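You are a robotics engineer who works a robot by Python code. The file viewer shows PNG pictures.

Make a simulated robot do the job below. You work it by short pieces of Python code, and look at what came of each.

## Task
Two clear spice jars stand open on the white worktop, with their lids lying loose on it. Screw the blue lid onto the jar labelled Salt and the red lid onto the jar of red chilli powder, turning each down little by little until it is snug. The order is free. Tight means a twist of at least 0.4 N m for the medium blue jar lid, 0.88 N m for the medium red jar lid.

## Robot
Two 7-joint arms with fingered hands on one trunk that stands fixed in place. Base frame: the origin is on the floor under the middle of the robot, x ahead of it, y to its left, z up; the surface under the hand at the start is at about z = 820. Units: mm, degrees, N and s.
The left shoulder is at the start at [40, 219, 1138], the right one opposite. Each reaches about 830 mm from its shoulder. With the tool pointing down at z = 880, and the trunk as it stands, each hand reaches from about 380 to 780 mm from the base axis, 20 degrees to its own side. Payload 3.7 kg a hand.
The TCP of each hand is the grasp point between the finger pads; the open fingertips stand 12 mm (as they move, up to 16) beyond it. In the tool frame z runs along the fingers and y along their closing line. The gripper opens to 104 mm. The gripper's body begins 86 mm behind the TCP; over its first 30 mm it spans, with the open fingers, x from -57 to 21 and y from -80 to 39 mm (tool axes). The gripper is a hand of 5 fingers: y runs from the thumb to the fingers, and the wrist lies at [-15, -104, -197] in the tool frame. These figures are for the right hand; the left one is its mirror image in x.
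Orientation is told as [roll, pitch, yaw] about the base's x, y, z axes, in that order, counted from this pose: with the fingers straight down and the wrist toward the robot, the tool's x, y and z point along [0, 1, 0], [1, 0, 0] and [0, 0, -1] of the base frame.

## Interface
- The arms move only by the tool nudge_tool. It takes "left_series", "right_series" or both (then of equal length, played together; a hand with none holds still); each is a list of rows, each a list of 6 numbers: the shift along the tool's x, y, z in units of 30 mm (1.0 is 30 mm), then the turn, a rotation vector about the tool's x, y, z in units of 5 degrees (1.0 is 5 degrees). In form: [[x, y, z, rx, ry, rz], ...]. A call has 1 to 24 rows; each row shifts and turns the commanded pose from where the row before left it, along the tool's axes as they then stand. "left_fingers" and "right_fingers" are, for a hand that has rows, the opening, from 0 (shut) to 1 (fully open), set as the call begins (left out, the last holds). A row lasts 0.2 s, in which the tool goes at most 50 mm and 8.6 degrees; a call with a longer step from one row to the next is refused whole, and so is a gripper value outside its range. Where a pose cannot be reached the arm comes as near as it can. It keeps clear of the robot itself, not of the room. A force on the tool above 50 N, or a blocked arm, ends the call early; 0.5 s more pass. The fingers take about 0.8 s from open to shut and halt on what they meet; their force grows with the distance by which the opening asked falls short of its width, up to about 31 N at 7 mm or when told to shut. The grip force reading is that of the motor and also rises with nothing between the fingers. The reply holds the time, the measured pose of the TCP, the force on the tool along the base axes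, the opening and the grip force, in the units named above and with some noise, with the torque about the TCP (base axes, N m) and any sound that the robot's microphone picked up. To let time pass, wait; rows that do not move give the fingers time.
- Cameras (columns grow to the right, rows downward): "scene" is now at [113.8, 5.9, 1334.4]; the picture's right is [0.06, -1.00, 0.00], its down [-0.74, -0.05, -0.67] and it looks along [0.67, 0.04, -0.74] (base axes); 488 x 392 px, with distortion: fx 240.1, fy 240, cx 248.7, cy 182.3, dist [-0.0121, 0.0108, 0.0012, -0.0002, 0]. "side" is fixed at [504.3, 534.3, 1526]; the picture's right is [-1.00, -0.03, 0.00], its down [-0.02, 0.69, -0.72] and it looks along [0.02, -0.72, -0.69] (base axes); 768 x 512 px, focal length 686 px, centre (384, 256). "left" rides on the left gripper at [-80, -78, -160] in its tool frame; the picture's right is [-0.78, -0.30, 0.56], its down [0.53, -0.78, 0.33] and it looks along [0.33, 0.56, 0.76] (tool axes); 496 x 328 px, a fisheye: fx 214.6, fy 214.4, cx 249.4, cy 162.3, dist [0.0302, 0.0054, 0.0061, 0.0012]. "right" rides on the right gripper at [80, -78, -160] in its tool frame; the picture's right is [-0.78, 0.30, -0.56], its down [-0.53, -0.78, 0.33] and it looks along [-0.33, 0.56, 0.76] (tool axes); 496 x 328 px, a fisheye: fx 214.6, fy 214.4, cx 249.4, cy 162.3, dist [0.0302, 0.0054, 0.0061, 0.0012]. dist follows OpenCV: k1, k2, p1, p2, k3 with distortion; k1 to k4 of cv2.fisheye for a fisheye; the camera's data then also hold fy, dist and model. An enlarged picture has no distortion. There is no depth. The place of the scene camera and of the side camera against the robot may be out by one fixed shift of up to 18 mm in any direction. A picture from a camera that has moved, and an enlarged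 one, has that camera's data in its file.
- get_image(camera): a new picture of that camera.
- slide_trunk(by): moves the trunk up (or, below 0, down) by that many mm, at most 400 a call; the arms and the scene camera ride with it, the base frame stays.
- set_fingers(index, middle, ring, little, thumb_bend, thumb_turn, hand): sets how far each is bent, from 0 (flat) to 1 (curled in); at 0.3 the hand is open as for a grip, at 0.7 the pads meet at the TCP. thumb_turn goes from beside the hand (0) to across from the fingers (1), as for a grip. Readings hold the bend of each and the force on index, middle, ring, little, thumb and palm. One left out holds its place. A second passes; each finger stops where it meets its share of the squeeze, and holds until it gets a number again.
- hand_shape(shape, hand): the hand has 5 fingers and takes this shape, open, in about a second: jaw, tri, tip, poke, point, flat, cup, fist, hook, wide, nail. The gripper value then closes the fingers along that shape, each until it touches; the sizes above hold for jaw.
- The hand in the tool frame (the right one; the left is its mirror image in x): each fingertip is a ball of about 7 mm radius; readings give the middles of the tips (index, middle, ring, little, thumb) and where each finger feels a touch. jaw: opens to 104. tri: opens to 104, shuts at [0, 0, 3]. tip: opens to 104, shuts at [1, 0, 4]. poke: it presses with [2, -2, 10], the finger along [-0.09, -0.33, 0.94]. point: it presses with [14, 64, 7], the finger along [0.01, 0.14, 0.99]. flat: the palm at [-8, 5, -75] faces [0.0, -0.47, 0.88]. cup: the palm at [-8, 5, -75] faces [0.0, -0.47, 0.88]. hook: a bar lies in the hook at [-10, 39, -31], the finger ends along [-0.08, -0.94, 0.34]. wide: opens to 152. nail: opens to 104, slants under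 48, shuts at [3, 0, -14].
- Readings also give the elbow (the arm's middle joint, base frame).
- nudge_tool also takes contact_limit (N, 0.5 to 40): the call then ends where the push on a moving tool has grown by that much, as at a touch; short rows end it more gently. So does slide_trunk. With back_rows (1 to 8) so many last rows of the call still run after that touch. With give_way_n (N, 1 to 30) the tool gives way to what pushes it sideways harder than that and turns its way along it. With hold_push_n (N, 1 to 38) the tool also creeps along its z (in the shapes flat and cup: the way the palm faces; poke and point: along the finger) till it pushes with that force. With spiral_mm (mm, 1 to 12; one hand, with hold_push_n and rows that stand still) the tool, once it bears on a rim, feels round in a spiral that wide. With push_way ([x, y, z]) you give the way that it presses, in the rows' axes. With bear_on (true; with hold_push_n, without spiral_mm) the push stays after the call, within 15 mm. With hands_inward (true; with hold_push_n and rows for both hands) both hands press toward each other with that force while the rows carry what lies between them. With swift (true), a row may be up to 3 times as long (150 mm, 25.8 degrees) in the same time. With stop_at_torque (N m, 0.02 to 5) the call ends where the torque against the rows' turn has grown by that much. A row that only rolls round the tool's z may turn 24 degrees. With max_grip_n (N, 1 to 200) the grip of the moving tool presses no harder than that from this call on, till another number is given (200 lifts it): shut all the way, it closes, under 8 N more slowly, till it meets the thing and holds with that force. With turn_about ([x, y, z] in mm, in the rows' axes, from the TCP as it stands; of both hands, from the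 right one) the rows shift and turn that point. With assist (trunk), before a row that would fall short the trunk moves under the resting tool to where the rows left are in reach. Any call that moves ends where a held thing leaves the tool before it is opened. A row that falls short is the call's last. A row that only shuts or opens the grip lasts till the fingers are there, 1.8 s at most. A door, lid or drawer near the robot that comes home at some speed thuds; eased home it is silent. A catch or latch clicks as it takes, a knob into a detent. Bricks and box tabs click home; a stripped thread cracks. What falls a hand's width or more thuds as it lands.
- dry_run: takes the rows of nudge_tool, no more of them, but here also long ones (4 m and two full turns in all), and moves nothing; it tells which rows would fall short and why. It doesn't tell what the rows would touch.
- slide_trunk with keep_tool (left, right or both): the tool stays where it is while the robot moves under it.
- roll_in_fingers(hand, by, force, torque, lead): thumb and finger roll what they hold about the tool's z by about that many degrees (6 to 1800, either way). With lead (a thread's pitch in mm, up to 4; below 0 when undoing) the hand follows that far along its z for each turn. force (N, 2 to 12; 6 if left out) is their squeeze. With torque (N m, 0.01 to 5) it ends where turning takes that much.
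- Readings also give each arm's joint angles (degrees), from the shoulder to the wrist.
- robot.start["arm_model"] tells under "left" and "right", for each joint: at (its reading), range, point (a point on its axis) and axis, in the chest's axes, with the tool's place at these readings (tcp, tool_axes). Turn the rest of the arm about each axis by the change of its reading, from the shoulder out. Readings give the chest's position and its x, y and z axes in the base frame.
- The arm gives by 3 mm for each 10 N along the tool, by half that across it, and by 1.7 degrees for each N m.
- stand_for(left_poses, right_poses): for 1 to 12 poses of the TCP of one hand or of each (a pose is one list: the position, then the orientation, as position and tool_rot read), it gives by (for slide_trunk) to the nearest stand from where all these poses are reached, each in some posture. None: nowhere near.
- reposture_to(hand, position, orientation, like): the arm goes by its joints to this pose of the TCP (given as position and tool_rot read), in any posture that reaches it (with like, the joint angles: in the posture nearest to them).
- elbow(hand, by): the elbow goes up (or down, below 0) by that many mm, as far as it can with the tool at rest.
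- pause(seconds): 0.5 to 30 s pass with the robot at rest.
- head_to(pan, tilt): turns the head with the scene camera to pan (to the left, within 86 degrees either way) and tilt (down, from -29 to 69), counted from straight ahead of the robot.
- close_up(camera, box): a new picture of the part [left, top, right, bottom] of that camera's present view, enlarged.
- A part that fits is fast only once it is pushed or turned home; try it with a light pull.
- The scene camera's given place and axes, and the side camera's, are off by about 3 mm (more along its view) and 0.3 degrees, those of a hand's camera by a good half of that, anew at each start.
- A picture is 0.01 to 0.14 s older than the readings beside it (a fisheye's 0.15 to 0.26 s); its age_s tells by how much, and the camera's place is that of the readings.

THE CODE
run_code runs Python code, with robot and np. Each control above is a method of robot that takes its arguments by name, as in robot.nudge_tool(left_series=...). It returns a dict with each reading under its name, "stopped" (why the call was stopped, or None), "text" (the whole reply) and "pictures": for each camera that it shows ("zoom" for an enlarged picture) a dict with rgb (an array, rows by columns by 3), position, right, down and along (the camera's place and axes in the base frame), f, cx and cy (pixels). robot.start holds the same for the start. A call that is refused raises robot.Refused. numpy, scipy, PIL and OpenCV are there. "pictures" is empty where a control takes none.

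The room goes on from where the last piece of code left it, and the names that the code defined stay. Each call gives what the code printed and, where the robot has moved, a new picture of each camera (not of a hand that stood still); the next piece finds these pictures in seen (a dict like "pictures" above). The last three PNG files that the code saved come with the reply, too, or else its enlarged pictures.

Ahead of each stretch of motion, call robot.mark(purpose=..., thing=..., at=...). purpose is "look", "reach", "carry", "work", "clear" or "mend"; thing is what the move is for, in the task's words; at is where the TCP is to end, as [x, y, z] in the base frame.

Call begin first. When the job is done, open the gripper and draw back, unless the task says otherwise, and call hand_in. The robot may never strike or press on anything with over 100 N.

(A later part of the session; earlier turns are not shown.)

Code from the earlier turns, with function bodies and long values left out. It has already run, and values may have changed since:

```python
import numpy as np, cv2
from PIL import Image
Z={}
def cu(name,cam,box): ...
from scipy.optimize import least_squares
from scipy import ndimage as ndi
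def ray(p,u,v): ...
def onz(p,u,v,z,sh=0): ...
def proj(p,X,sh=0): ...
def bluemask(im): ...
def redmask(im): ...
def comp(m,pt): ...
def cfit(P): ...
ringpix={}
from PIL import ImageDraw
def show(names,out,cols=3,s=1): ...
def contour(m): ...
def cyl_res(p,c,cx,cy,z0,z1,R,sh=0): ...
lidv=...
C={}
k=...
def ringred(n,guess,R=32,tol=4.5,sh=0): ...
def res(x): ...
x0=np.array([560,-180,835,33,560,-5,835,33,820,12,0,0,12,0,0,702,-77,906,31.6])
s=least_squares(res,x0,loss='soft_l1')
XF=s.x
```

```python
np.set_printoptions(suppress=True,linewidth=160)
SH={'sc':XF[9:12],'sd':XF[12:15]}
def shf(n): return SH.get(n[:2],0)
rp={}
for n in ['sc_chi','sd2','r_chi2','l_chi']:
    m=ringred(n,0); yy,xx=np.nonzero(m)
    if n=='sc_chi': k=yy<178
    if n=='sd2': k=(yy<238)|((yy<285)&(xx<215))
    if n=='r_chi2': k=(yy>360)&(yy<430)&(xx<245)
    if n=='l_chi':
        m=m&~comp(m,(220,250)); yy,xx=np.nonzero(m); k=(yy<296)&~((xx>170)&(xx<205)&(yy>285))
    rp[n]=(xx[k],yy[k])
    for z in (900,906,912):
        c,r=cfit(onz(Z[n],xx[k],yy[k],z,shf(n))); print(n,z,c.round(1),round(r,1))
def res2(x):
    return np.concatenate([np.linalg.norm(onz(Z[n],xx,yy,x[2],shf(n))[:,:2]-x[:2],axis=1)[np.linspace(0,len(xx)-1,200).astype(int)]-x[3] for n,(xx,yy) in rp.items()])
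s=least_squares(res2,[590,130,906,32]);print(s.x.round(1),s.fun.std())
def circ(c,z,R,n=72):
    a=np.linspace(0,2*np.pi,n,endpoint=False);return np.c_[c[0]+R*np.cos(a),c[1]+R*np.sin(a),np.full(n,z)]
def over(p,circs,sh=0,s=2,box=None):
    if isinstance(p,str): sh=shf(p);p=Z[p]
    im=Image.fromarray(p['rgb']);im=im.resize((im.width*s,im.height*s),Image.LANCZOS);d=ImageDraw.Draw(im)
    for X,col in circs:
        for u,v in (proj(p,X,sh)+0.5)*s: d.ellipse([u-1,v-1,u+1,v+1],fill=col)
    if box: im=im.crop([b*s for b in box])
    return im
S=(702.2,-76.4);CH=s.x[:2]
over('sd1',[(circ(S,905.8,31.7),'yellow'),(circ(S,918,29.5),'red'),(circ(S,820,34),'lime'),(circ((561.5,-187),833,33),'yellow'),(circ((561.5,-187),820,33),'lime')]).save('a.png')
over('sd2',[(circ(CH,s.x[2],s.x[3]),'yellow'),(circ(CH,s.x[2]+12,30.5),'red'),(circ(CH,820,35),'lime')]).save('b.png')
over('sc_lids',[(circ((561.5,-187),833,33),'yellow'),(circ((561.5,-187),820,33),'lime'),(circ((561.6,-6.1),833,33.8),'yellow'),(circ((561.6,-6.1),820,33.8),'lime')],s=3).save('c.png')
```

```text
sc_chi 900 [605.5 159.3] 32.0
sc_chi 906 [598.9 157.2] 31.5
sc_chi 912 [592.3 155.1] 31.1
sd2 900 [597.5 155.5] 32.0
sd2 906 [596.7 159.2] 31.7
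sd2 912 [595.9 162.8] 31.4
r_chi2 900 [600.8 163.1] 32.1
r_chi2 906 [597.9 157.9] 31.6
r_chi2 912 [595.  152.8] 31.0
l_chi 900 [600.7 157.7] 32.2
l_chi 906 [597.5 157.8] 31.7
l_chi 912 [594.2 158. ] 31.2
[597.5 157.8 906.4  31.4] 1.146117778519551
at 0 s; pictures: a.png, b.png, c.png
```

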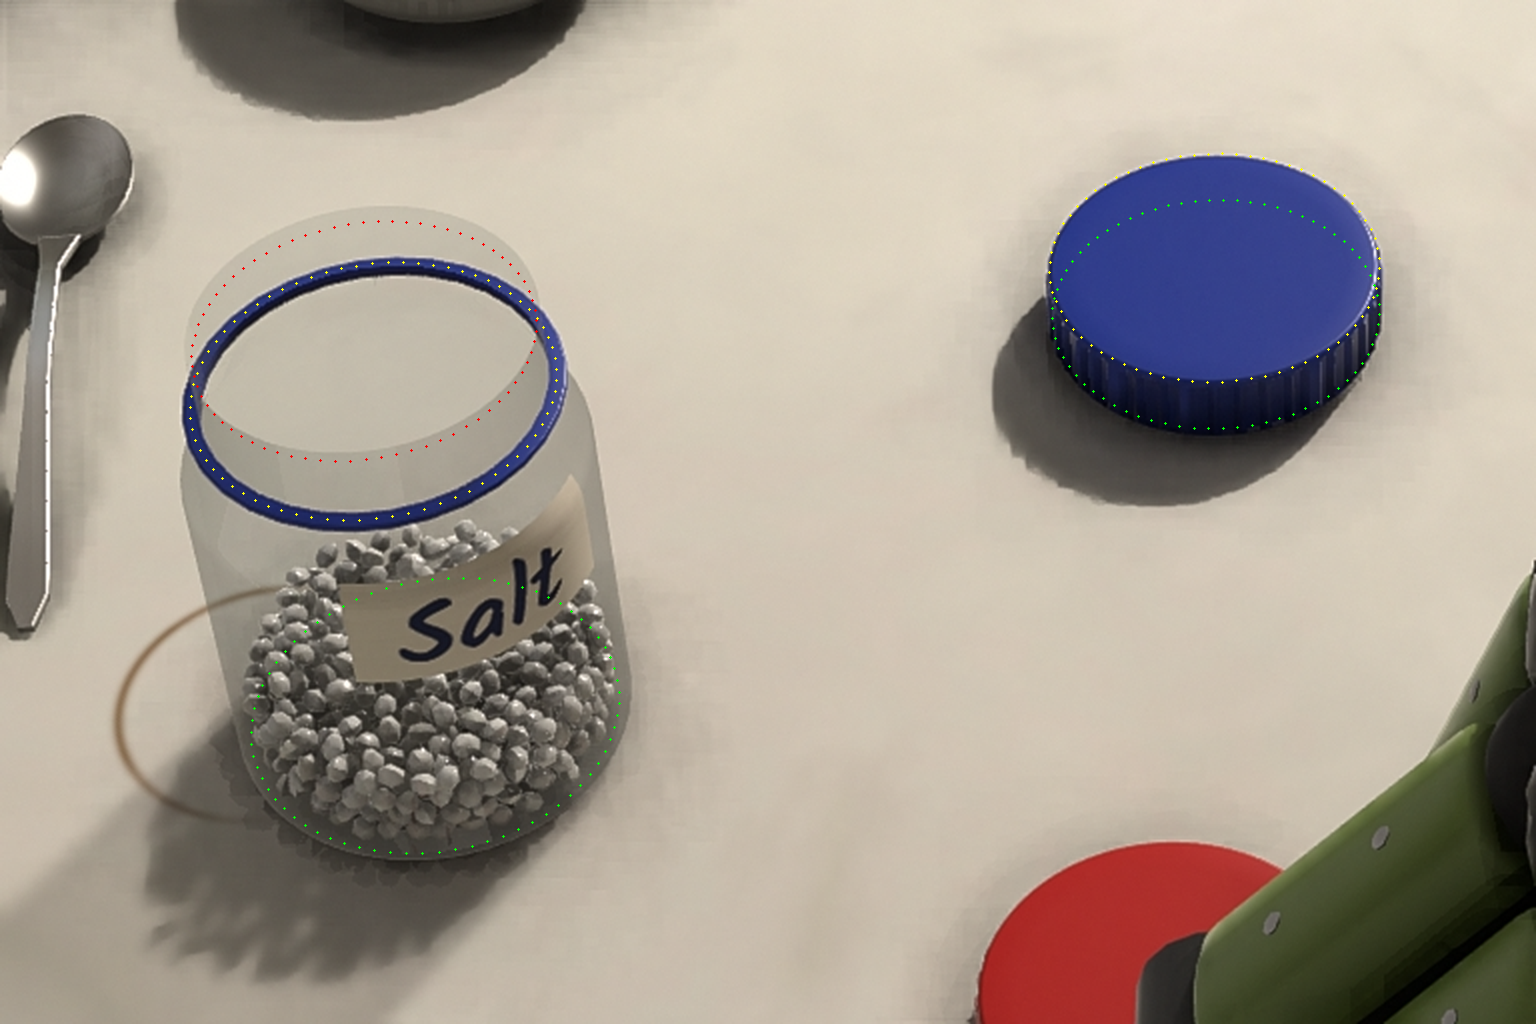

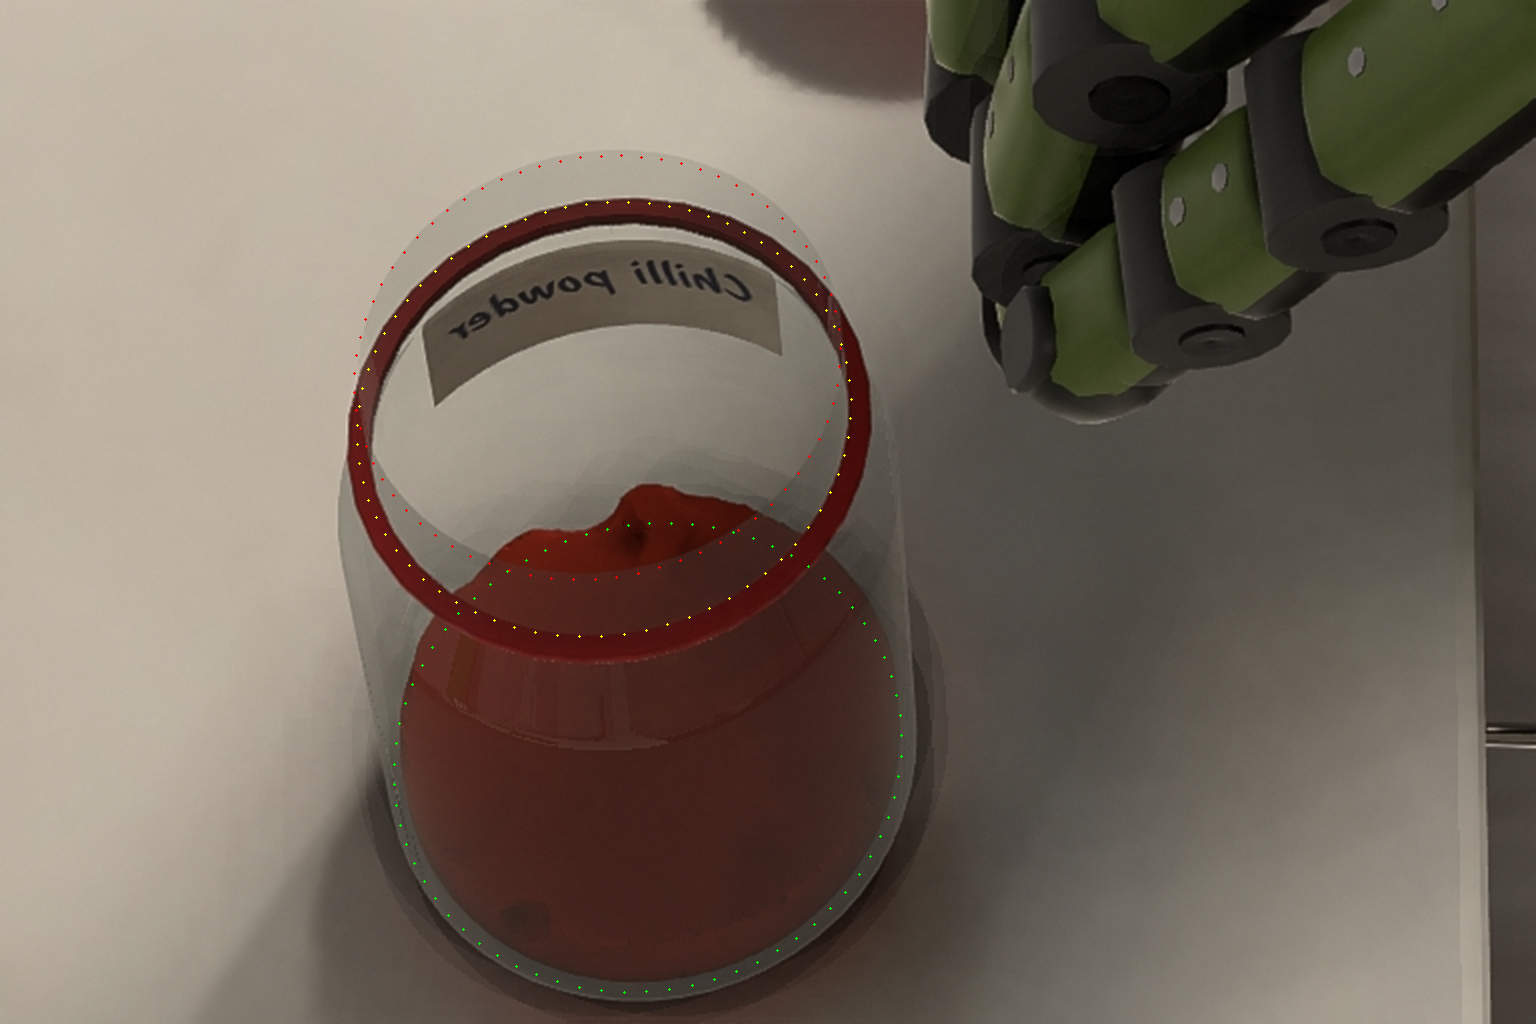

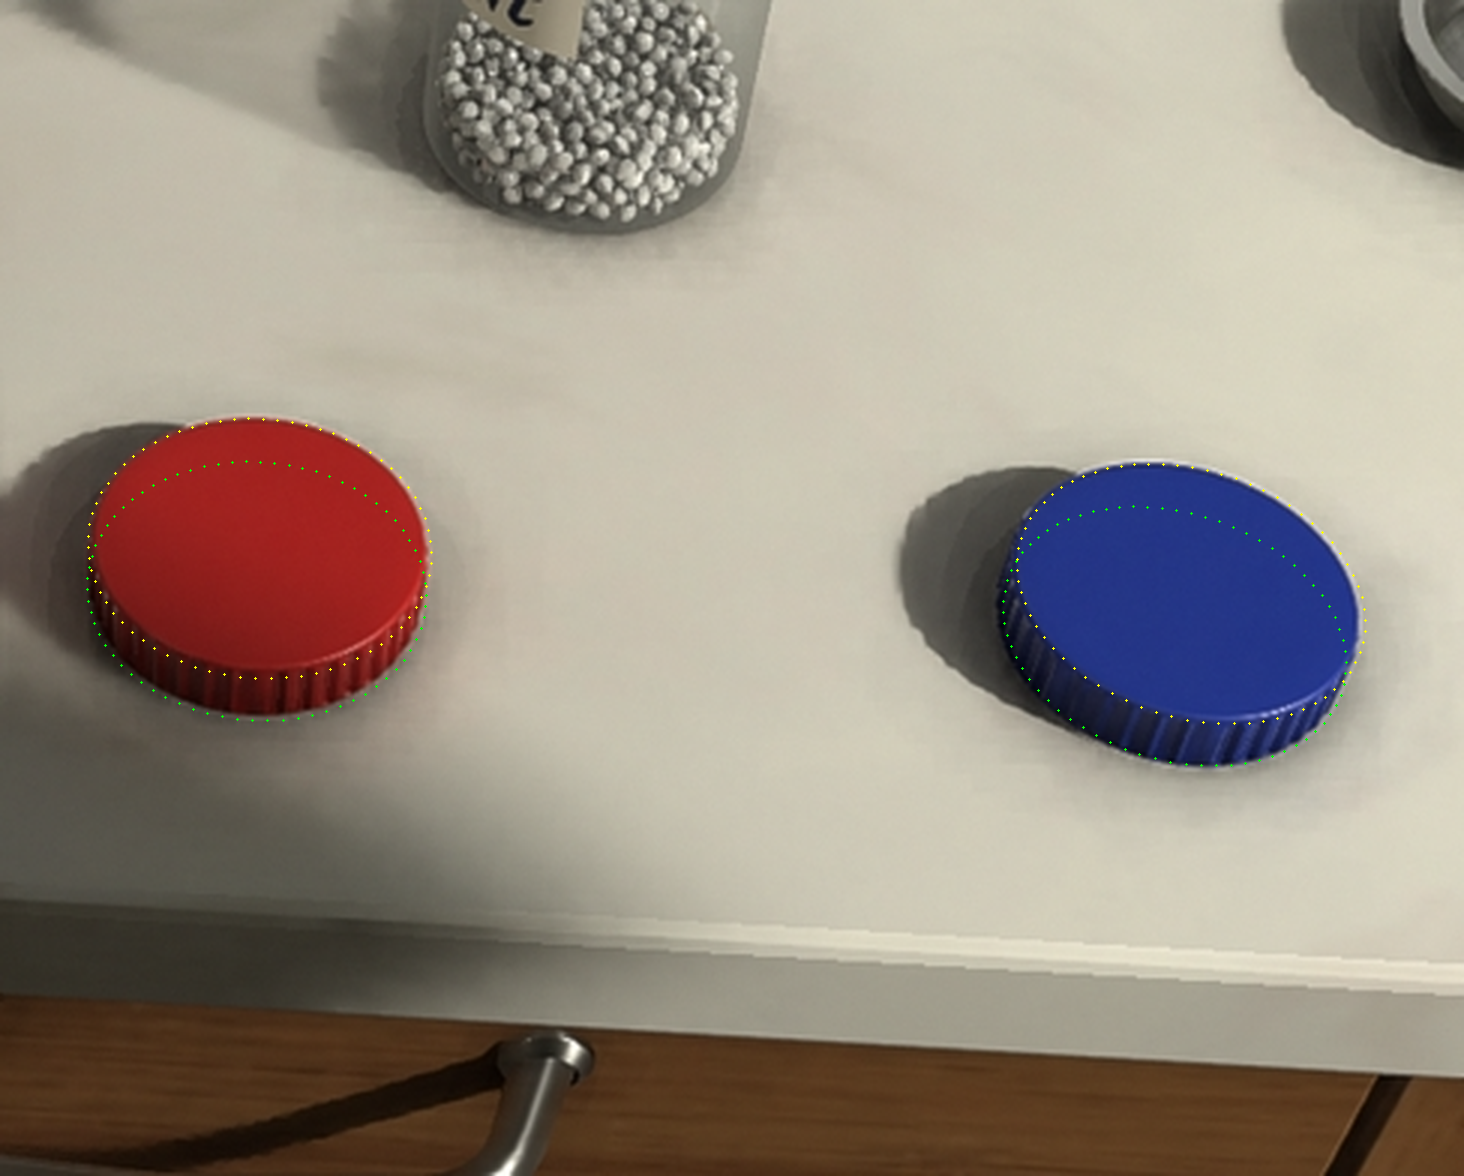

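```python
from scipy.spatial.transform import Rotation as Rot, Slerp
from scipy.interpolate import CubicSpline, PchipInterpolator
R0=np.array([[0,1,0],[1,0,0],[0,0,-1.]]).T
def Rrpy(r): return Rot.from_euler('xyz',r,degrees=True).as_matrix()@R0
def rpy(R): return Rot.from_matrix(R@R0.T).as_euler('xyz',degrees=True)
def Rtop(y): return Rrpy([0,0,y])
def Rside(h,t):
    h,t=np.radians([h,t]); z=np.array([np.cos(h)*np.cos(t),np.sin(h)*np.cos(t),-np.sin(t)]);y=np.array([-np.sin(h),np.cos(h),0]);return np.c_[np.cross(y,z),y,z]
last=robot.start
def pose(h,r=None):
    r=r or last; return np.array(r[h+'_position'],float),Rrpy(r[h+'_tool_rot'])
def rows_of(p,R,poses):
    out=[]
    for q,Q in poses:
        out.append(list(R.T@(np.asarray(q)-p)/30)+list(Rot.from_matrix(R.T@Q).as_rotvec(degrees=True)/5)); p,R=np.asarray(q,float),Q
    return [[float(a) for a in r] for r in out]
def ease(n,a=0.25):
    t=(np.arange(n)+.5)/n; v=np.minimum(1,np.minimum(t,1-t)/a); return np.cumsum(v)/v.sum()
def bez(P,s):
    P=[np.asarray(p,float) for p in P]
    while len(P)>1: P=[(1-s)*a+s*b for a,b in zip(P,P[1:])]
    return P[0]
def path(p,R,ctrl,Q,n,rot=(0,1),a=0.25):
    P=[p]+list(ctrl); ss=np.linspace(0,1,200); X=np.array([bez(P,s) for s in ss]); L=np.r_[0,np.cumsum(np.linalg.norm(np.diff(X,axis=0),axis=1))]+ss*1e-6; L/=L[-1]
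    w=Rot.from_matrix(R.T@Q).as_rotvec()
    return [(bez(P,np.interp(e,L,ss)),R@Rot.from_rotvec(w*np.clip((e-rot[0])/(rot[1]-rot[0]),0,1)).as_matrix()) for e in ease(n,a)]
def mx(rows):
    r=np.array(rows);return np.linalg.norm(r[:,:3],axis=1).max()*30,np.linalg.norm(r[:,3:],axis=1).max()*5
AM=robot.start['arm_model']
def fk(h,q,chest=None):
    m=AM[h];R=np.eye(3);t=np.zeros(3);pts=[]
    for i in range(7):
        p=np.array(m['point'][i]);pts.append(R@p+t)
        Ri=Rot.from_rotvec(np.array(m['axis'][i])*np.radians(q[i]-m['at'][i])).as_matrix()
        t=t+R@(p-Ri@p);R=R@Ri
    c=np.array(last['chest position']);A=np.array(last['chest axes']).T
    return A@(R@np.array(m['tcp'])+t)+c,A@R@np.array(m['tool_axes']).T,np.array(pts)@A.T+c
def ik(h,p,R,q0):
    m=AM[h];lo,hi=np.array(m['range']).T
    def f(q):
        a,B,_=fk(h,q);return np.r_[a-p,Rot.from_matrix(B.T@R).as_rotvec(degrees=True)*3,(q-q0)*0.02]
    s=least_squares(f,np.clip(q0,lo+3.1,hi-3.1),bounds=(lo+3,hi-3));return s.x,np.linalg.norm(s.fun[:6])
S=np.array([702.2,-76.4]);CH=np.array([597.5,157.8]);RL=np.array([561.8,-6.1]);BL=np.array([561.5,-187.])
for nm,c in (('chilli',CH),('salt',S)):
    q=np.array(last['right_joint angles'])
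    for y in (-40,-25,-10,10,30,45,60,75):
        R=Rtop(y);p=np.r_[c,925]+R[:,0]*5.5
        q1,e=ik('right',p,R,q);print(nm,y,q1.round(),round(e,1),fk('right',q1)[2][3].round())
    for hd in (-50,-60,-70):
        q1,e=ik('left',np.r_[c,872],Rside(hd,13),np.array(last['left_joint angles']));print(nm,'L',hd,q1.round(),round(e,1),fk('left',q1)[2][[3,5]].round())
pl,Rl=pose('left');pr,Rr=pose('right')
Q=Rside(-65,13);g=np.r_[CH,872];pre=g-Q[:,2]*75+[0,0,5]
PL=path(pl,Rl,[[490,290,1020],pre],Q,16,rot=(0,0.9));PR=path(pr,Rr,[[540,-60,1060],[*RL,900]],Rtop(45),16)
rl,rr=rows_of(pl,Rl,PL),rows_of(pr,Rr,PR);print(mx(rl),mx(rr))
d=robot.dry_run(left_series=rl,right_series=rr);print(d['text'])
```

```text
chilli -40 [  88.  -20.  -90.   43. -129.   87.  -77.] 39.5 [ 332.  -92. 1126.]
chilli -25 [  88.  -20.  -90.   43. -130.   82.  -90.] 22.9 [ 332.  -92. 1126.]
chilli -10 [  88.  -20.  -90.   42. -128.   77. -104.] 7.1 [ 332.  -92. 1127.]
chilli 10 [  83.  -15.  -79.   48. -133.   72. -125.] 0.0 [ 340. -117. 1105.]
chilli 30 [  81.  -10.  -76.   51. -126.   64. -147.] 0.0 [ 346. -144. 1096.]
chilli 45 [  80.   -9.  -72.   48. -117.   61. -169.] 0.0 [ 347. -150. 1090.]
chilli 60 [  94.   -4. -103.   58.  -90.   41. -169.] 26.4 [ 355. -179. 1157.]
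chilli 75 [  99.   -2. -112.   67.  -90.   31. -169.] 57.9 [ 354. -192. 1182.]
chilli L -50 [   9.    7.   -3.  100. -155.   30. -114.] 0.0 [[108. 258. 830.]
 [392. 241. 902.]]
chilli L -60 [  13.   23.  -13.   95. -135.   24. -117.] 0.0 [[127. 340. 857.]
 [409. 275. 902.]]
chilli L -70 [  35.   48.  -53.   88.  -97.    1. -125.] 0.0 [[179. 443. 960.]
 [432. 306. 902.]]
salt -40 [  87.  -12.  -81.   15. -135.   76. -109.] 0.2 [ 346. -132. 1127.]
salt -25 [  85.   -0.  -78.   37. -136.   76. -115.] 0.0 [ 357. -199. 1113.]
salt -10 [  83.    6.  -76.   46. -133.   70. -128.] 0.0 [ 356. -233. 1104.]
salt 10 [  81.   11.  -72.   49. -124.   63. -151.] 0.0 [ 353. -259. 1096.]
salt 30 [  92.   15. -100.   51.  -90.   46. -169.] 11.2 [ 352. -282. 1147.]
salt 45 [  97.   19. -109.   61.  -90.   37. -169.] 42.5 [ 346. -303. 1166.]
salt 60 [ 103.   19. -123.   70.  -90.   24. -169.] 73.2 [ 340. -308. 1197.]
salt 75 [ 112.   14. -144.   76.  -90.    3. -169.] 100.3 [ 334. -287. 1239.]
salt L -50 [  34.  -20.   -3.   53. -161.    7. -131.] 22.4 [[225. 110. 904.]
 [508.  32. 882.]]
salt L -60 [  35.  -19.   -4.   56. -161.   16. -130.] 0.1 [[230. 116. 905.]
 [514.  41. 902.]]
salt L -70 [  45.   -1.  -36.   50. -131.   11. -124.] 0.0 [[274. 200. 924.]
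 [537.  72. 902.]]
(np.float64(21.68967293439197), np.float64(7.43386734860143)) (np.float64(28.121529552485388), np.float64(3.75835811886782))
every row is in reach
left fingertips at the last pose, as now bent (base frame): [[620.0, 245.0, 901.0], [620.0, 248.0, 884.0], [617.0, 256.0, 868.0], [605.0, 274.0, 858.0], [513.0, 198.0, 895.0]]
right fingertips at the last pose, as now bent (base frame): [[597.0, 38.0, 898.0], [610.0, 27.0, 897.0], [622.0, 15.0, 901.0], [631.0, 3.0, 920.0], [519.0, -49.0, 899.0]]
at 0 s; pictures: scene, side
```

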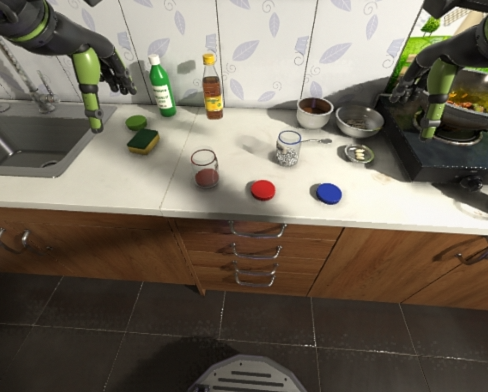

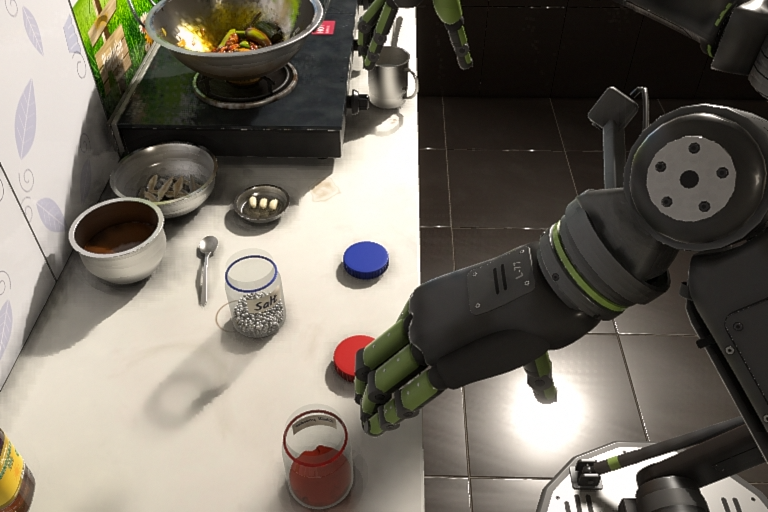

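```python
def topp(h,c,z,y):
    R=Rtop(y); return np.r_[c,z]+R[:,0]*(5.5 if h=='right' else -5.5),R
def dr(L=None,Rr_=None):
    kw={}
    if L: kw['left_series']=rows_of(*pose('left'),L)
    if Rr_: kw['right_series']=rows_of(*pose('right'),Rr_)
    t=robot.dry_run(**kw)['text']; print('\n'.join(l for l in t.split('\n') if 'fingertips' not in l))
print('R on chilli');ys=[30,40,50,40,30,20,10,0,-10,-20,-30]
dr(None,[topp('right',RL,836,30),topp('right',RL,950,30)]+[topp('right',CH,922,y) for y in ys])
print('R on salt');ys=[10,20,30,40,30,20,10,0,-10,-20,-30,-40,-50]
dr(None,[topp('right',BL,836,10),topp('right',BL,950,10)]+[topp('right',S,922,y) for y in ys])
print('L on chilli');ys=[30,50,60,70,80,90,60,30,0,-10,-20,-30,-40]
dr([topp('left',RL,836,0),topp('left',RL,950,0)]+[topp('left',CH,922,y) for y in ys])
for hd in (-55,-60,-65,-70):
    print('L hold salt',hd);Q=Rside(hd,13);g=np.r_[S,872];dr([(g-75*Q[:,2]+[0,0,100],Q),(g-75*Q[:,2],Q),(g,Q)])
for hd in (65,75,85):
    print('R hold chilli',hd);Q=Rside(hd,13)@np.diag([-1,-1,1.]);g=np.r_[CH,872];dr(None,[(g-75*Q[:,2]+[0,0,100],Q),(g-75*Q[:,2],Q),(g,Q)])
    q1,e=ik('right',g,Q,np.array(last['right_joint angles']));print(q1.round(),round(e,1),fk('right',q1)[2][[3,5]].round())
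```

```text
R on chilli
right hand would fall short: row 12, 13 (row 12: joint 2 at its end (1 is at the shoulder); short by 2.0 mm and 9.0 degrees; no clear posture reaches the last pose from here; it does with the tool turned by [26.0, -15.0, 0.0] degrees about the base axes; with assist the robot looks for a place from which the rows are in reach)
R on salt
right hand would fall short: row 5, 6, 7, 15 (row 5: joint 7 at its end (1 is at the shoulder); short by 0.0 mm and 4.0 degrees; no clear posture reaches the last pose from here; it does with the tool turned by [19.0, -23.0, 0.0] degrees about the base axes; with assist the robot looks for a place from which the rows are in reach)
L on chilli
every row is in reach
L hold salt -55
left hand would fall short: row 1, 2, 3 (row 1: joint 5 at its end (1 is at the shoulder); short by 61.0 mm and 14.0 degrees; another posture of the arm reaches the last pose; with assist the robot looks for a place from which the rows are in reach)
L hold salt -60
left hand would fall short: row 1, 2, 3 (row 1: joint 5 at its end (1 is at the shoulder); short by 34.0 mm and 8.0 degrees; another posture of the arm reaches the last pose; with assist the robot looks for a place from which the rows are in reach)
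L hold salt -65
every row is in reach
L hold salt -70
every row is in reach
R hold chilli 65
right hand would fall short: row 1, 2, 3 (row 1: joint 5 at its end (1 is at the shoulder); short by 63.0 mm and 14.0 degrees; another posture of the arm reaches the last pose; with assist the robot looks for a place from which the rows are in reach)
[  20.  -20.  -17.   72. -161.   19. -128.] 15.2 [[ 161. -105.  867.]
 [ 431.    8.  889.]]
R hold chilli 75
every row is in reach
[  26.  -11.  -28.   72. -158.   22. -116.] 0.0 [[ 194. -151.  868.]
 [ 446.   -4.  902.]]
R hold chilli 85
every row is in reach
[  37.    1.  -44.   67. -128.   17. -125.] 0.0 [[ 245. -208.  895.]
 [ 476.  -28.  902.]]
at 0 s; pictures: scene, side
```

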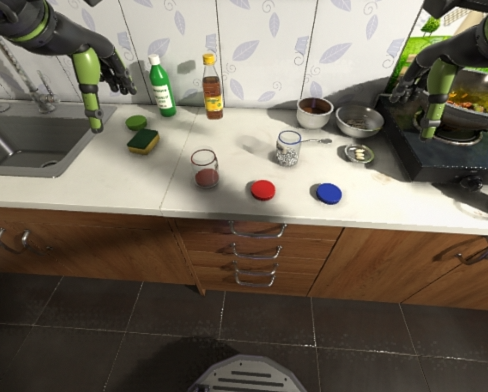

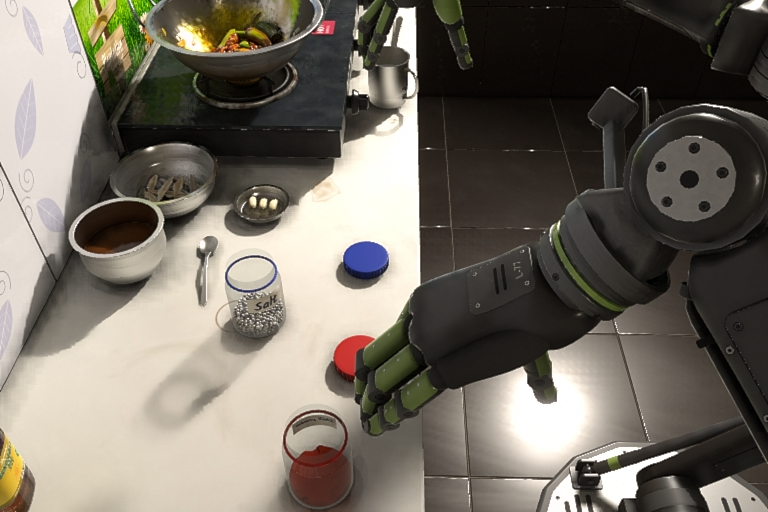

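```python
def rep(r,hs=('left','right')):
    print('t',r['time'],'stopped:',r['stopped'])
    for h in hs:
        print(h,r[h+'_position'],r[h+'_tool_rot'],'F',r[h+'_force'],'T',r[h+'_wrist_torque'],'open',r[h+'_opening'],'grip',r[h+'_finger_force'],r[h+'_finger forces'])
    std=('time','left_','right_','trunk','chest','head')
    ex=[l for l in r['text'].split('\n') if not l.startswith(std)]
    if ex: print('  >>',' | '.join(ex))
def go(L=None,R=None,hs=None,**kw):
    global last
    if L is not None: kw['left_series']=L
    if R is not None: kw['right_series']=R
    last=robot.nudge_tool(**kw); rep(last,hs or [h for h,s in (('left',L),('right',R)) if s is not None]); return last
tgt=np.r_[RL,880]
robot.mark(purpose='reach',thing='red lid',at=[*map(float,RL),837.0])
last=robot.hand_shape(shape='tri',hand='left'); print(last['left_fingertips'],last['left_bend'])
pl,Rl=pose('left')
rows=rows_of(pl,Rl,path(pl,Rl,[[545,20,1020],tgt],Rtop(25),14,a=0.3));print(mx(rows))
go(L=rows,left_fingers=0.85); print(last['left_fingertips'],last['left_bend'],last['chest position'])
```

```text
[[-9.2, 58.6, 2.5], [8.6, 58.6, 4.5], [24.5, -8.2, -50.1], [36.9, -9.0, -55.9], [0.1, -59.4, 2.5]] [0.31, 0.3, 0.92, 0.92, 0.3, 0.97]
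(np.float64(38.725404684778425), np.float64(2.5587578453120763))
t 4.9 stopped: None
left [561.0, -5.6, 881.3] [0.2, -0.2, 25.1] F [-0.1, 0.5, -0.1] T [-0.01, -0.01, 0.01] open 89.3 grip 0.0 [0.1, 0.0, 0.0, 0.1, 0.0, 0.1]
  >> left joints allow a turn about the tool's z of: [70.0, -60.0]
[[-8.5, 52.3, 4.7], [8.9, 51.0, 3.6], [25.6, -7.3, -56.5], [37.7, -7.6, -61.8], [-1.0, -51.5, 2.4]] [0.36, 0.36, 0.95, 0.96, 0.36, 0.98] [2.5, -2.2, 1135.3]
at 5 s; pictures: scene, left, side
```

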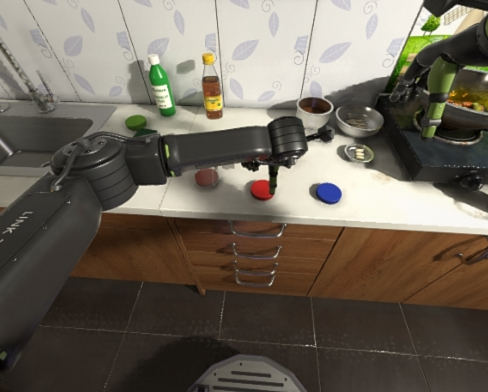

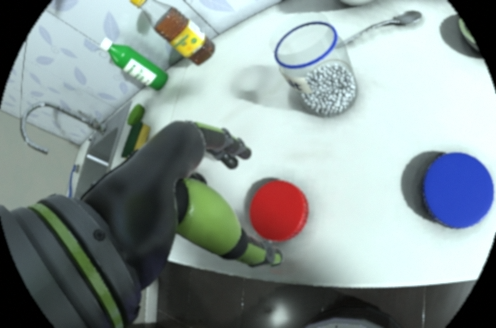

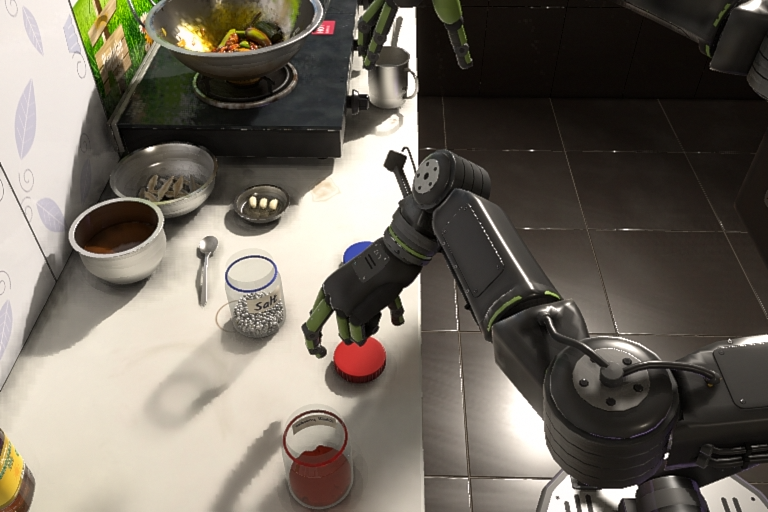

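```python
def cuq(name,cam,box):
    Z[name]=robot.close_up(camera=cam,box=box)['pictures']['zoom'];return Z[name]
def cu_at(name,cam,X,half,sh=0):
    p=robot.get_image(camera=cam)['pictures'][cam]; u,v=proj(p,X,sh); H,W=p['rgb'].shape[:2]
    hh=half*H/W if cam in('scene','side') else half
    return cuq(name,cam,[int(max(0,u-half)),int(max(0,v-hh)),int(min(W,u+half)),int(min(H,v+hh))])
cu_at('l_red2','left',[*RL,830],50); cu_at('sd_red2','side',[*RL,850],75,SH['sd'])
c=contour(comp(redmask(Z['l_red2']['rgb']),(248,248)))
for zt in (832,834,836):
    s=least_squares(lambda x:cyl_res(Z['l_red2'],c,x[0],x[1],zt-15,zt,x[2]),[*RL,33],loss='soft_l1',f_scale=0.3);print(zt,s.x.round(1),s.fun.std())
cs=[(circ(RL,834,33),'yellow'),(circ(RL,819,33),'lime')]
over('l_red2',cs).save('a.png')
pl,Rl=pose('left');tips=np.array(last['left_fingertips'])@Rl.T+pl
over('sd_red2',cs+[(tips,'cyan')]).save('b.png')
```

```text
832 [561.3  -2.9  33.9] 0.1573654259969135
834 [561.   -3.9  33.6] 0.16006205388934938
836 [560.6  -4.9  33.2] 0.16346413967971468
at 5 s; pictures: a.png, b.png
```

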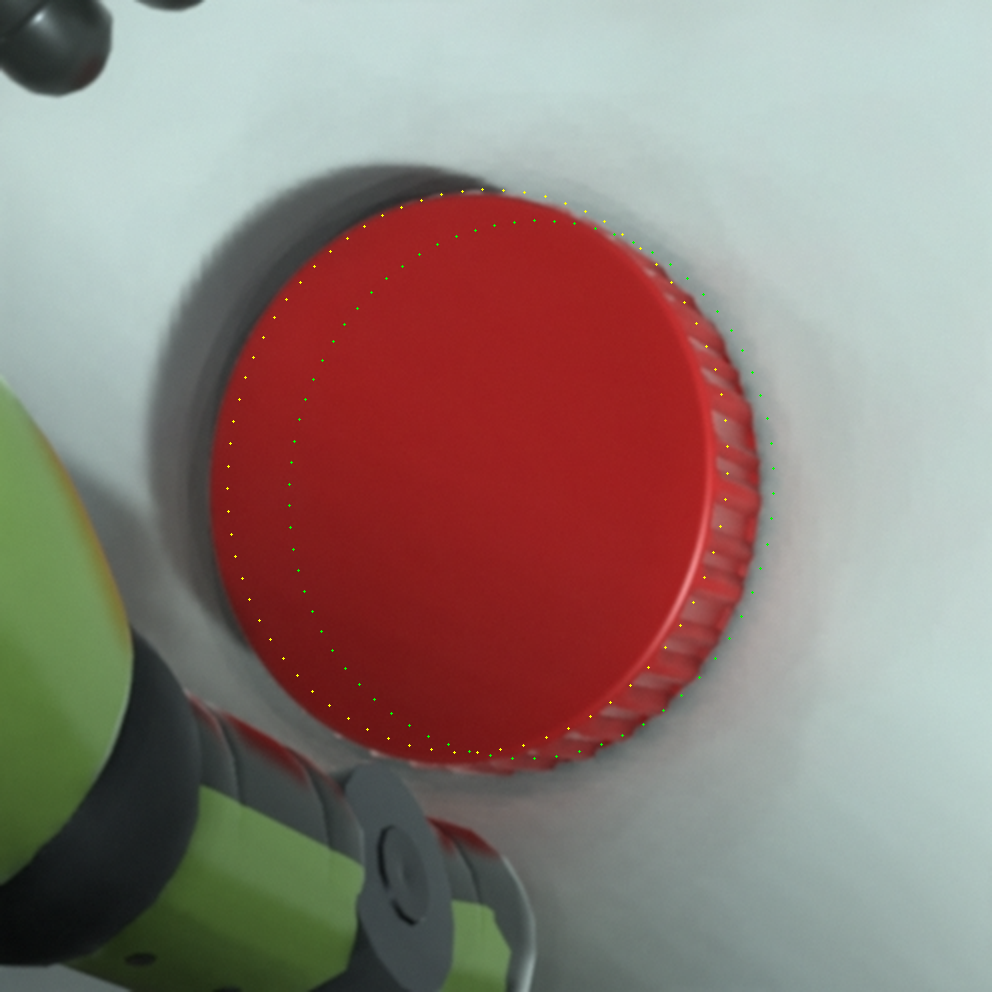

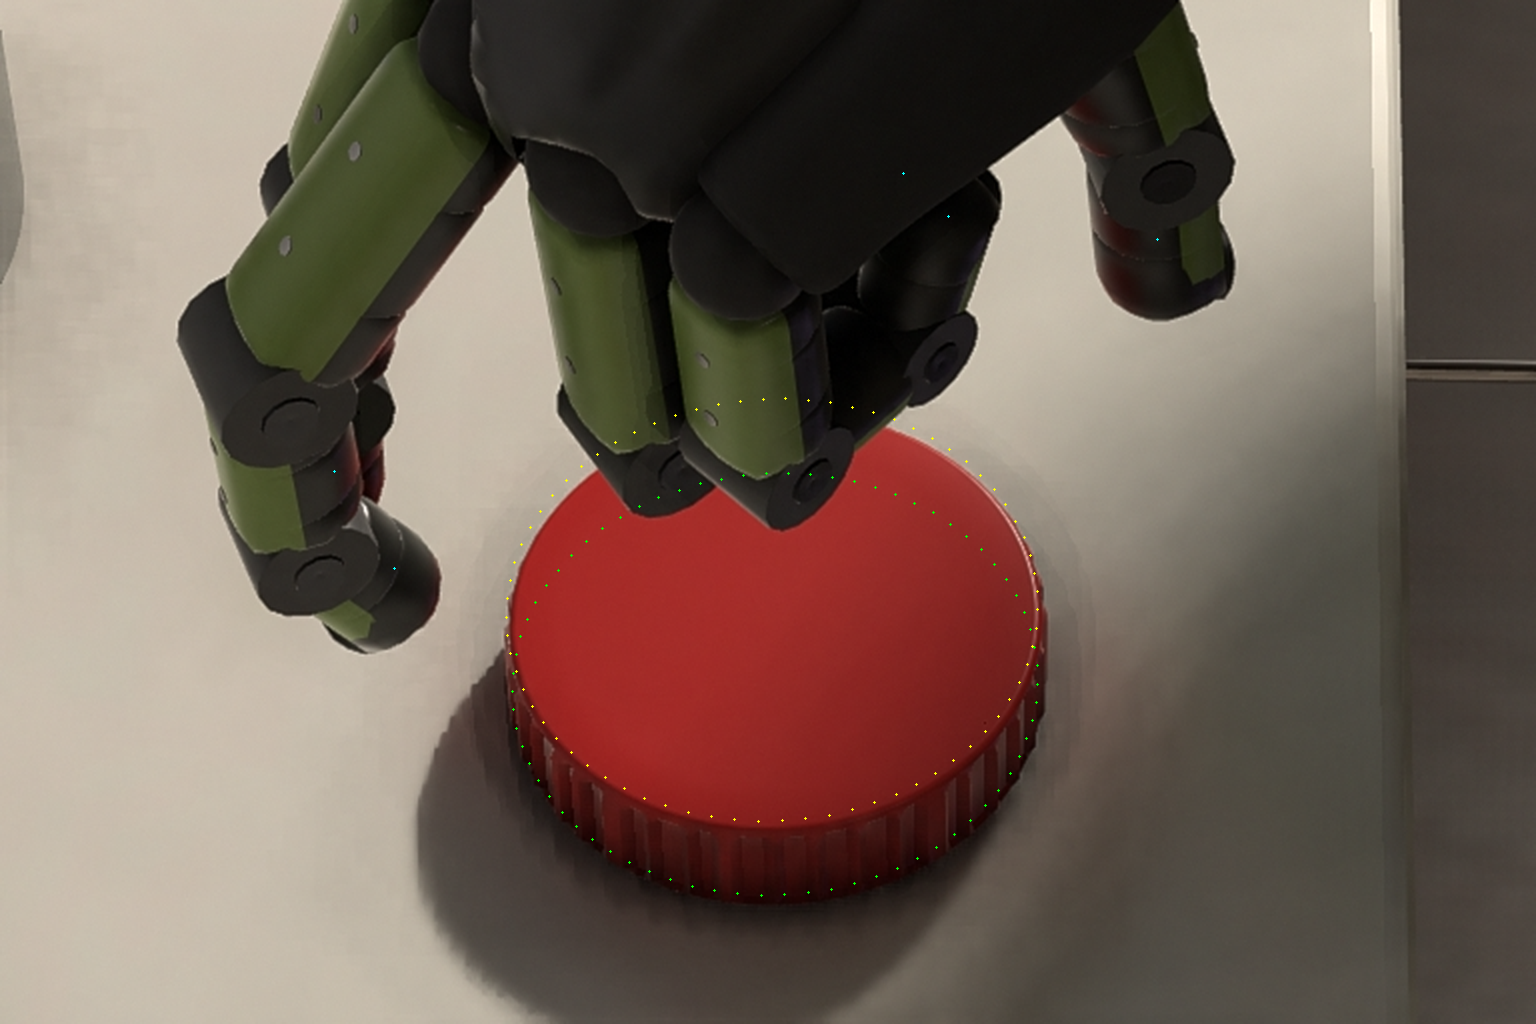

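```python
RL=np.array([561.2,-4.8])
robot.mark(purpose='reach',thing='red lid',at=[*map(float,RL),834.0])
pl,Rl=pose('left')
go(L=rows_of(pl,Rl,path(pl,Rl,[np.r_[RL,833.8]],Rtop(25),5,a=0.45)))
print(last['left_fingertips'])
if last['left_force'][2]<4 and not last['stopped']:
    go(L=[[0]*6],left_fingers=0.0,max_grip_n=14)
    print(last['text'])
cu_at('l_red3','left',[*RL,830],65); cu_at('sd_red3','side',[*RL,840],75,SH['sd'])
```

```text
t 6.4 stopped: None
left [561.4, -5.4, 834.5] [0.0, -0.1, 25.0] F [-0.1, 0.5, 0.3] T [-0.01, 0.01, -0.01] open 89.3 grip 0.0 [0.0, 0.1, 0.0, 0.0, 0.0, 0.0]
  >> left joints allow a turn about the tool's z of: [70.0, -60.0]
[[-8.5, 52.3, 4.7], [8.9, 51.0, 3.6], [25.6, -7.3, -56.5], [37.7, -7.6, -61.8], [-1.0, -51.5, 2.4]]
t 8.1 stopped: None
left [561.3, -5.4, 834.5] [0.0, -0.1, 25.0] F [-0.3, 0.3, -0.7] T [0.02, 0.04, -0.03] open 62.4 grip 14.5 [1.1, 0.4, 0.0, 0.0, 1.6, 0.0]
  >> left joints allow a turn about the tool's z of: [70.0, -60.0]
time: 8.1
left_position: [561.3, -5.4, 834.5]
left_tool_rot: [0.0, -0.1, 25.0]
left_force: [-0.3, 0.3, -0.7]
left_mean force: [0.0, -0.02, -0.07]
left_wrist_torque: [0.02, 0.04, -0.03]
left_opening: 62.4
left_finger_force: 14.5
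left_shape: tri
left_bend: [0.48, 0.48, 0.95, 0.96, 0.44, 0.99]
left_finger forces: [1.1, 0.4, 0.0, 0.0, 1.6, 0.0]
left_fingertips: [[-8.9, 36.0, 4.4], [9.8, 36.2, 4.7], [25.6, -7.3, -56.5], [37.7, -7.6, -61.8], [-0.1, -42.1, 3.6]]
left_touch: [[-6.9, 29.5, 3.9], [7.5, 30.3, 3.3], -, -, [-0.1, -34.2, 2.0]]
left_joint angles: [76.3, 6.8, -90.4, 78.1, -139.8, 90.2, -81.5]
left_elbow: [348.5, 240.1, 1062.4]
right_position: [494.3, -240.2, 1115.9]
right_tool_rot: [0.2, 0.1, -0.1]
right_force: [0.1, -0.1, -0.2]
right_mean force: [0.19, 0.04, 0.17]
right_wrist_torque: [0.0, 0.0, -0.02]
right_opening: 103.7
right_finger_force: 0.1
right_shape: jaw
right_bend: [0.3, 0.3, 0.3, 0.3, 0.3, 0.97]
right_finger forces: [0.0, 0.0, 0.0, 0.1, 0.0, 0.0]
right_fingertips: [[5.9, 58.4, 3.0], [-10.7, 59.2, 4.1], [-28.3, 59.4, 0.2], [-42.5, 56.9, -19.1], [0.5, -58.7, 2.6]]
right_joint angles: [92.5, 51.9, -57.6, 108.0, -108.6, 99.7, -131.5]
right_elbow: [248.1, -457.3, 1156.1]
left joints allow a turn about the tool's z of: [70.0, -60.0]
trunk travel left (down, up): [-375.0, 96.0]
chest position: [2.6, -2.2, 1135.3]
chest axes: [[1.0, 0.0, -0.0025], [0.0, 1.0, 0.0014], [0.0025, -0.0014, 1.0]]
head pan, tilt: [3.7, 47.5]
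at 8 s; pictures: scene, left, side, 042_zoom.png, 044_zoom.png
```

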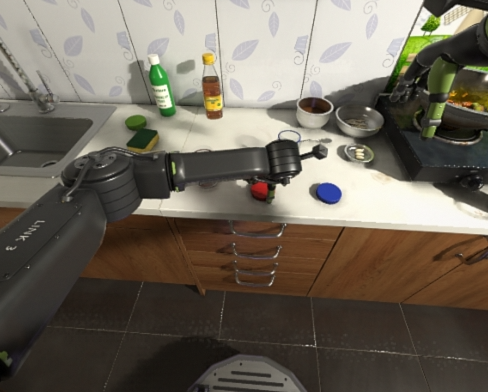

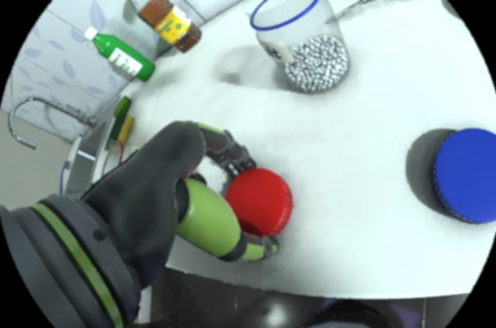

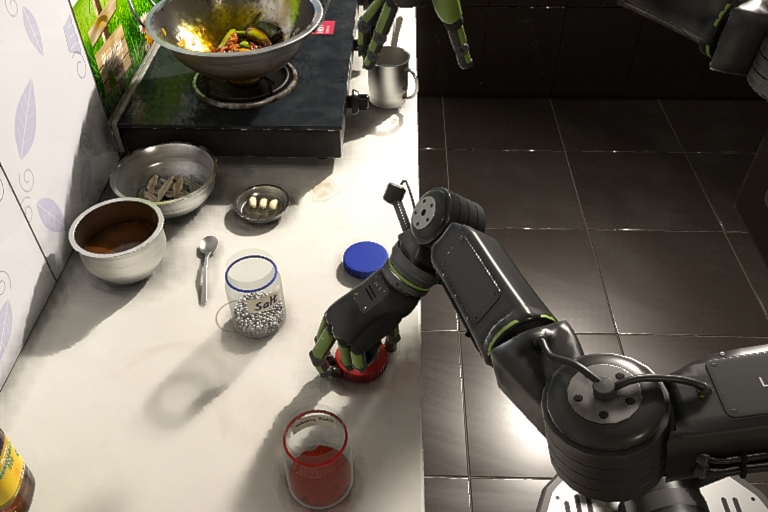

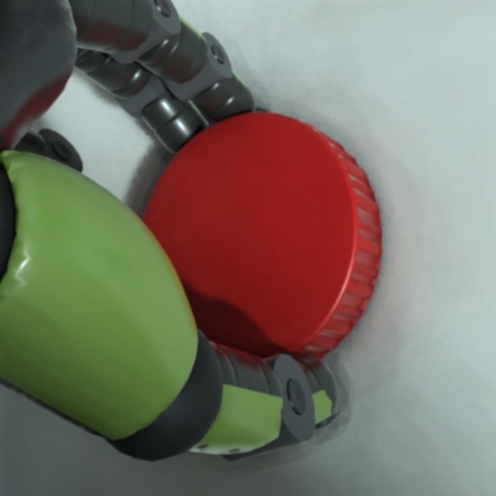

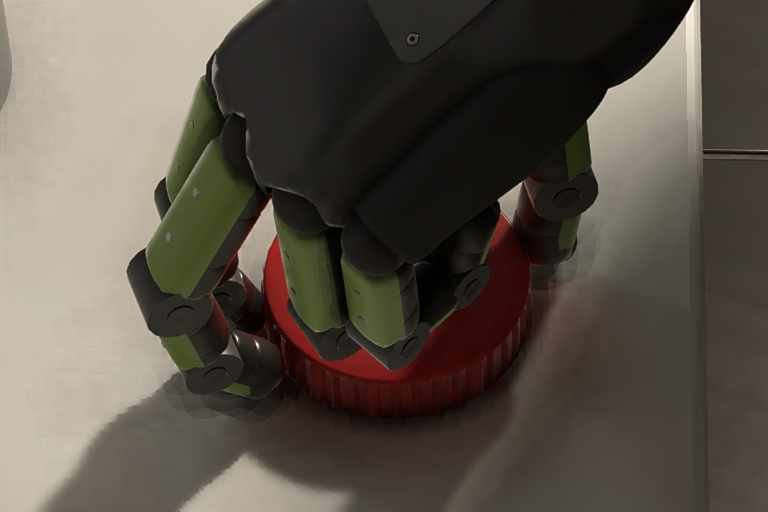

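```python
r=robot.get_image(camera='left');print({k:v for k,v in r.items() if k.startswith('left') or k=='time'})
p=cuq('l_red3','left',[212,155,308,251])
Image.fromarray(p['rgb']).resize((992,992),Image.LANCZOS).save('b.png')
cs=[(circ(RL,834,33.3),'yellow'),(circ(RL,819,33.3),'lime')]
over('l_red3',cs).save('a.png')
cu_at('sd_red3','side',[*RL,835],64,SH['sd']); over('sd_red3',cs).save('b.png')
```

```text
{}
at 8 s; pictures: a.png, b.png
```

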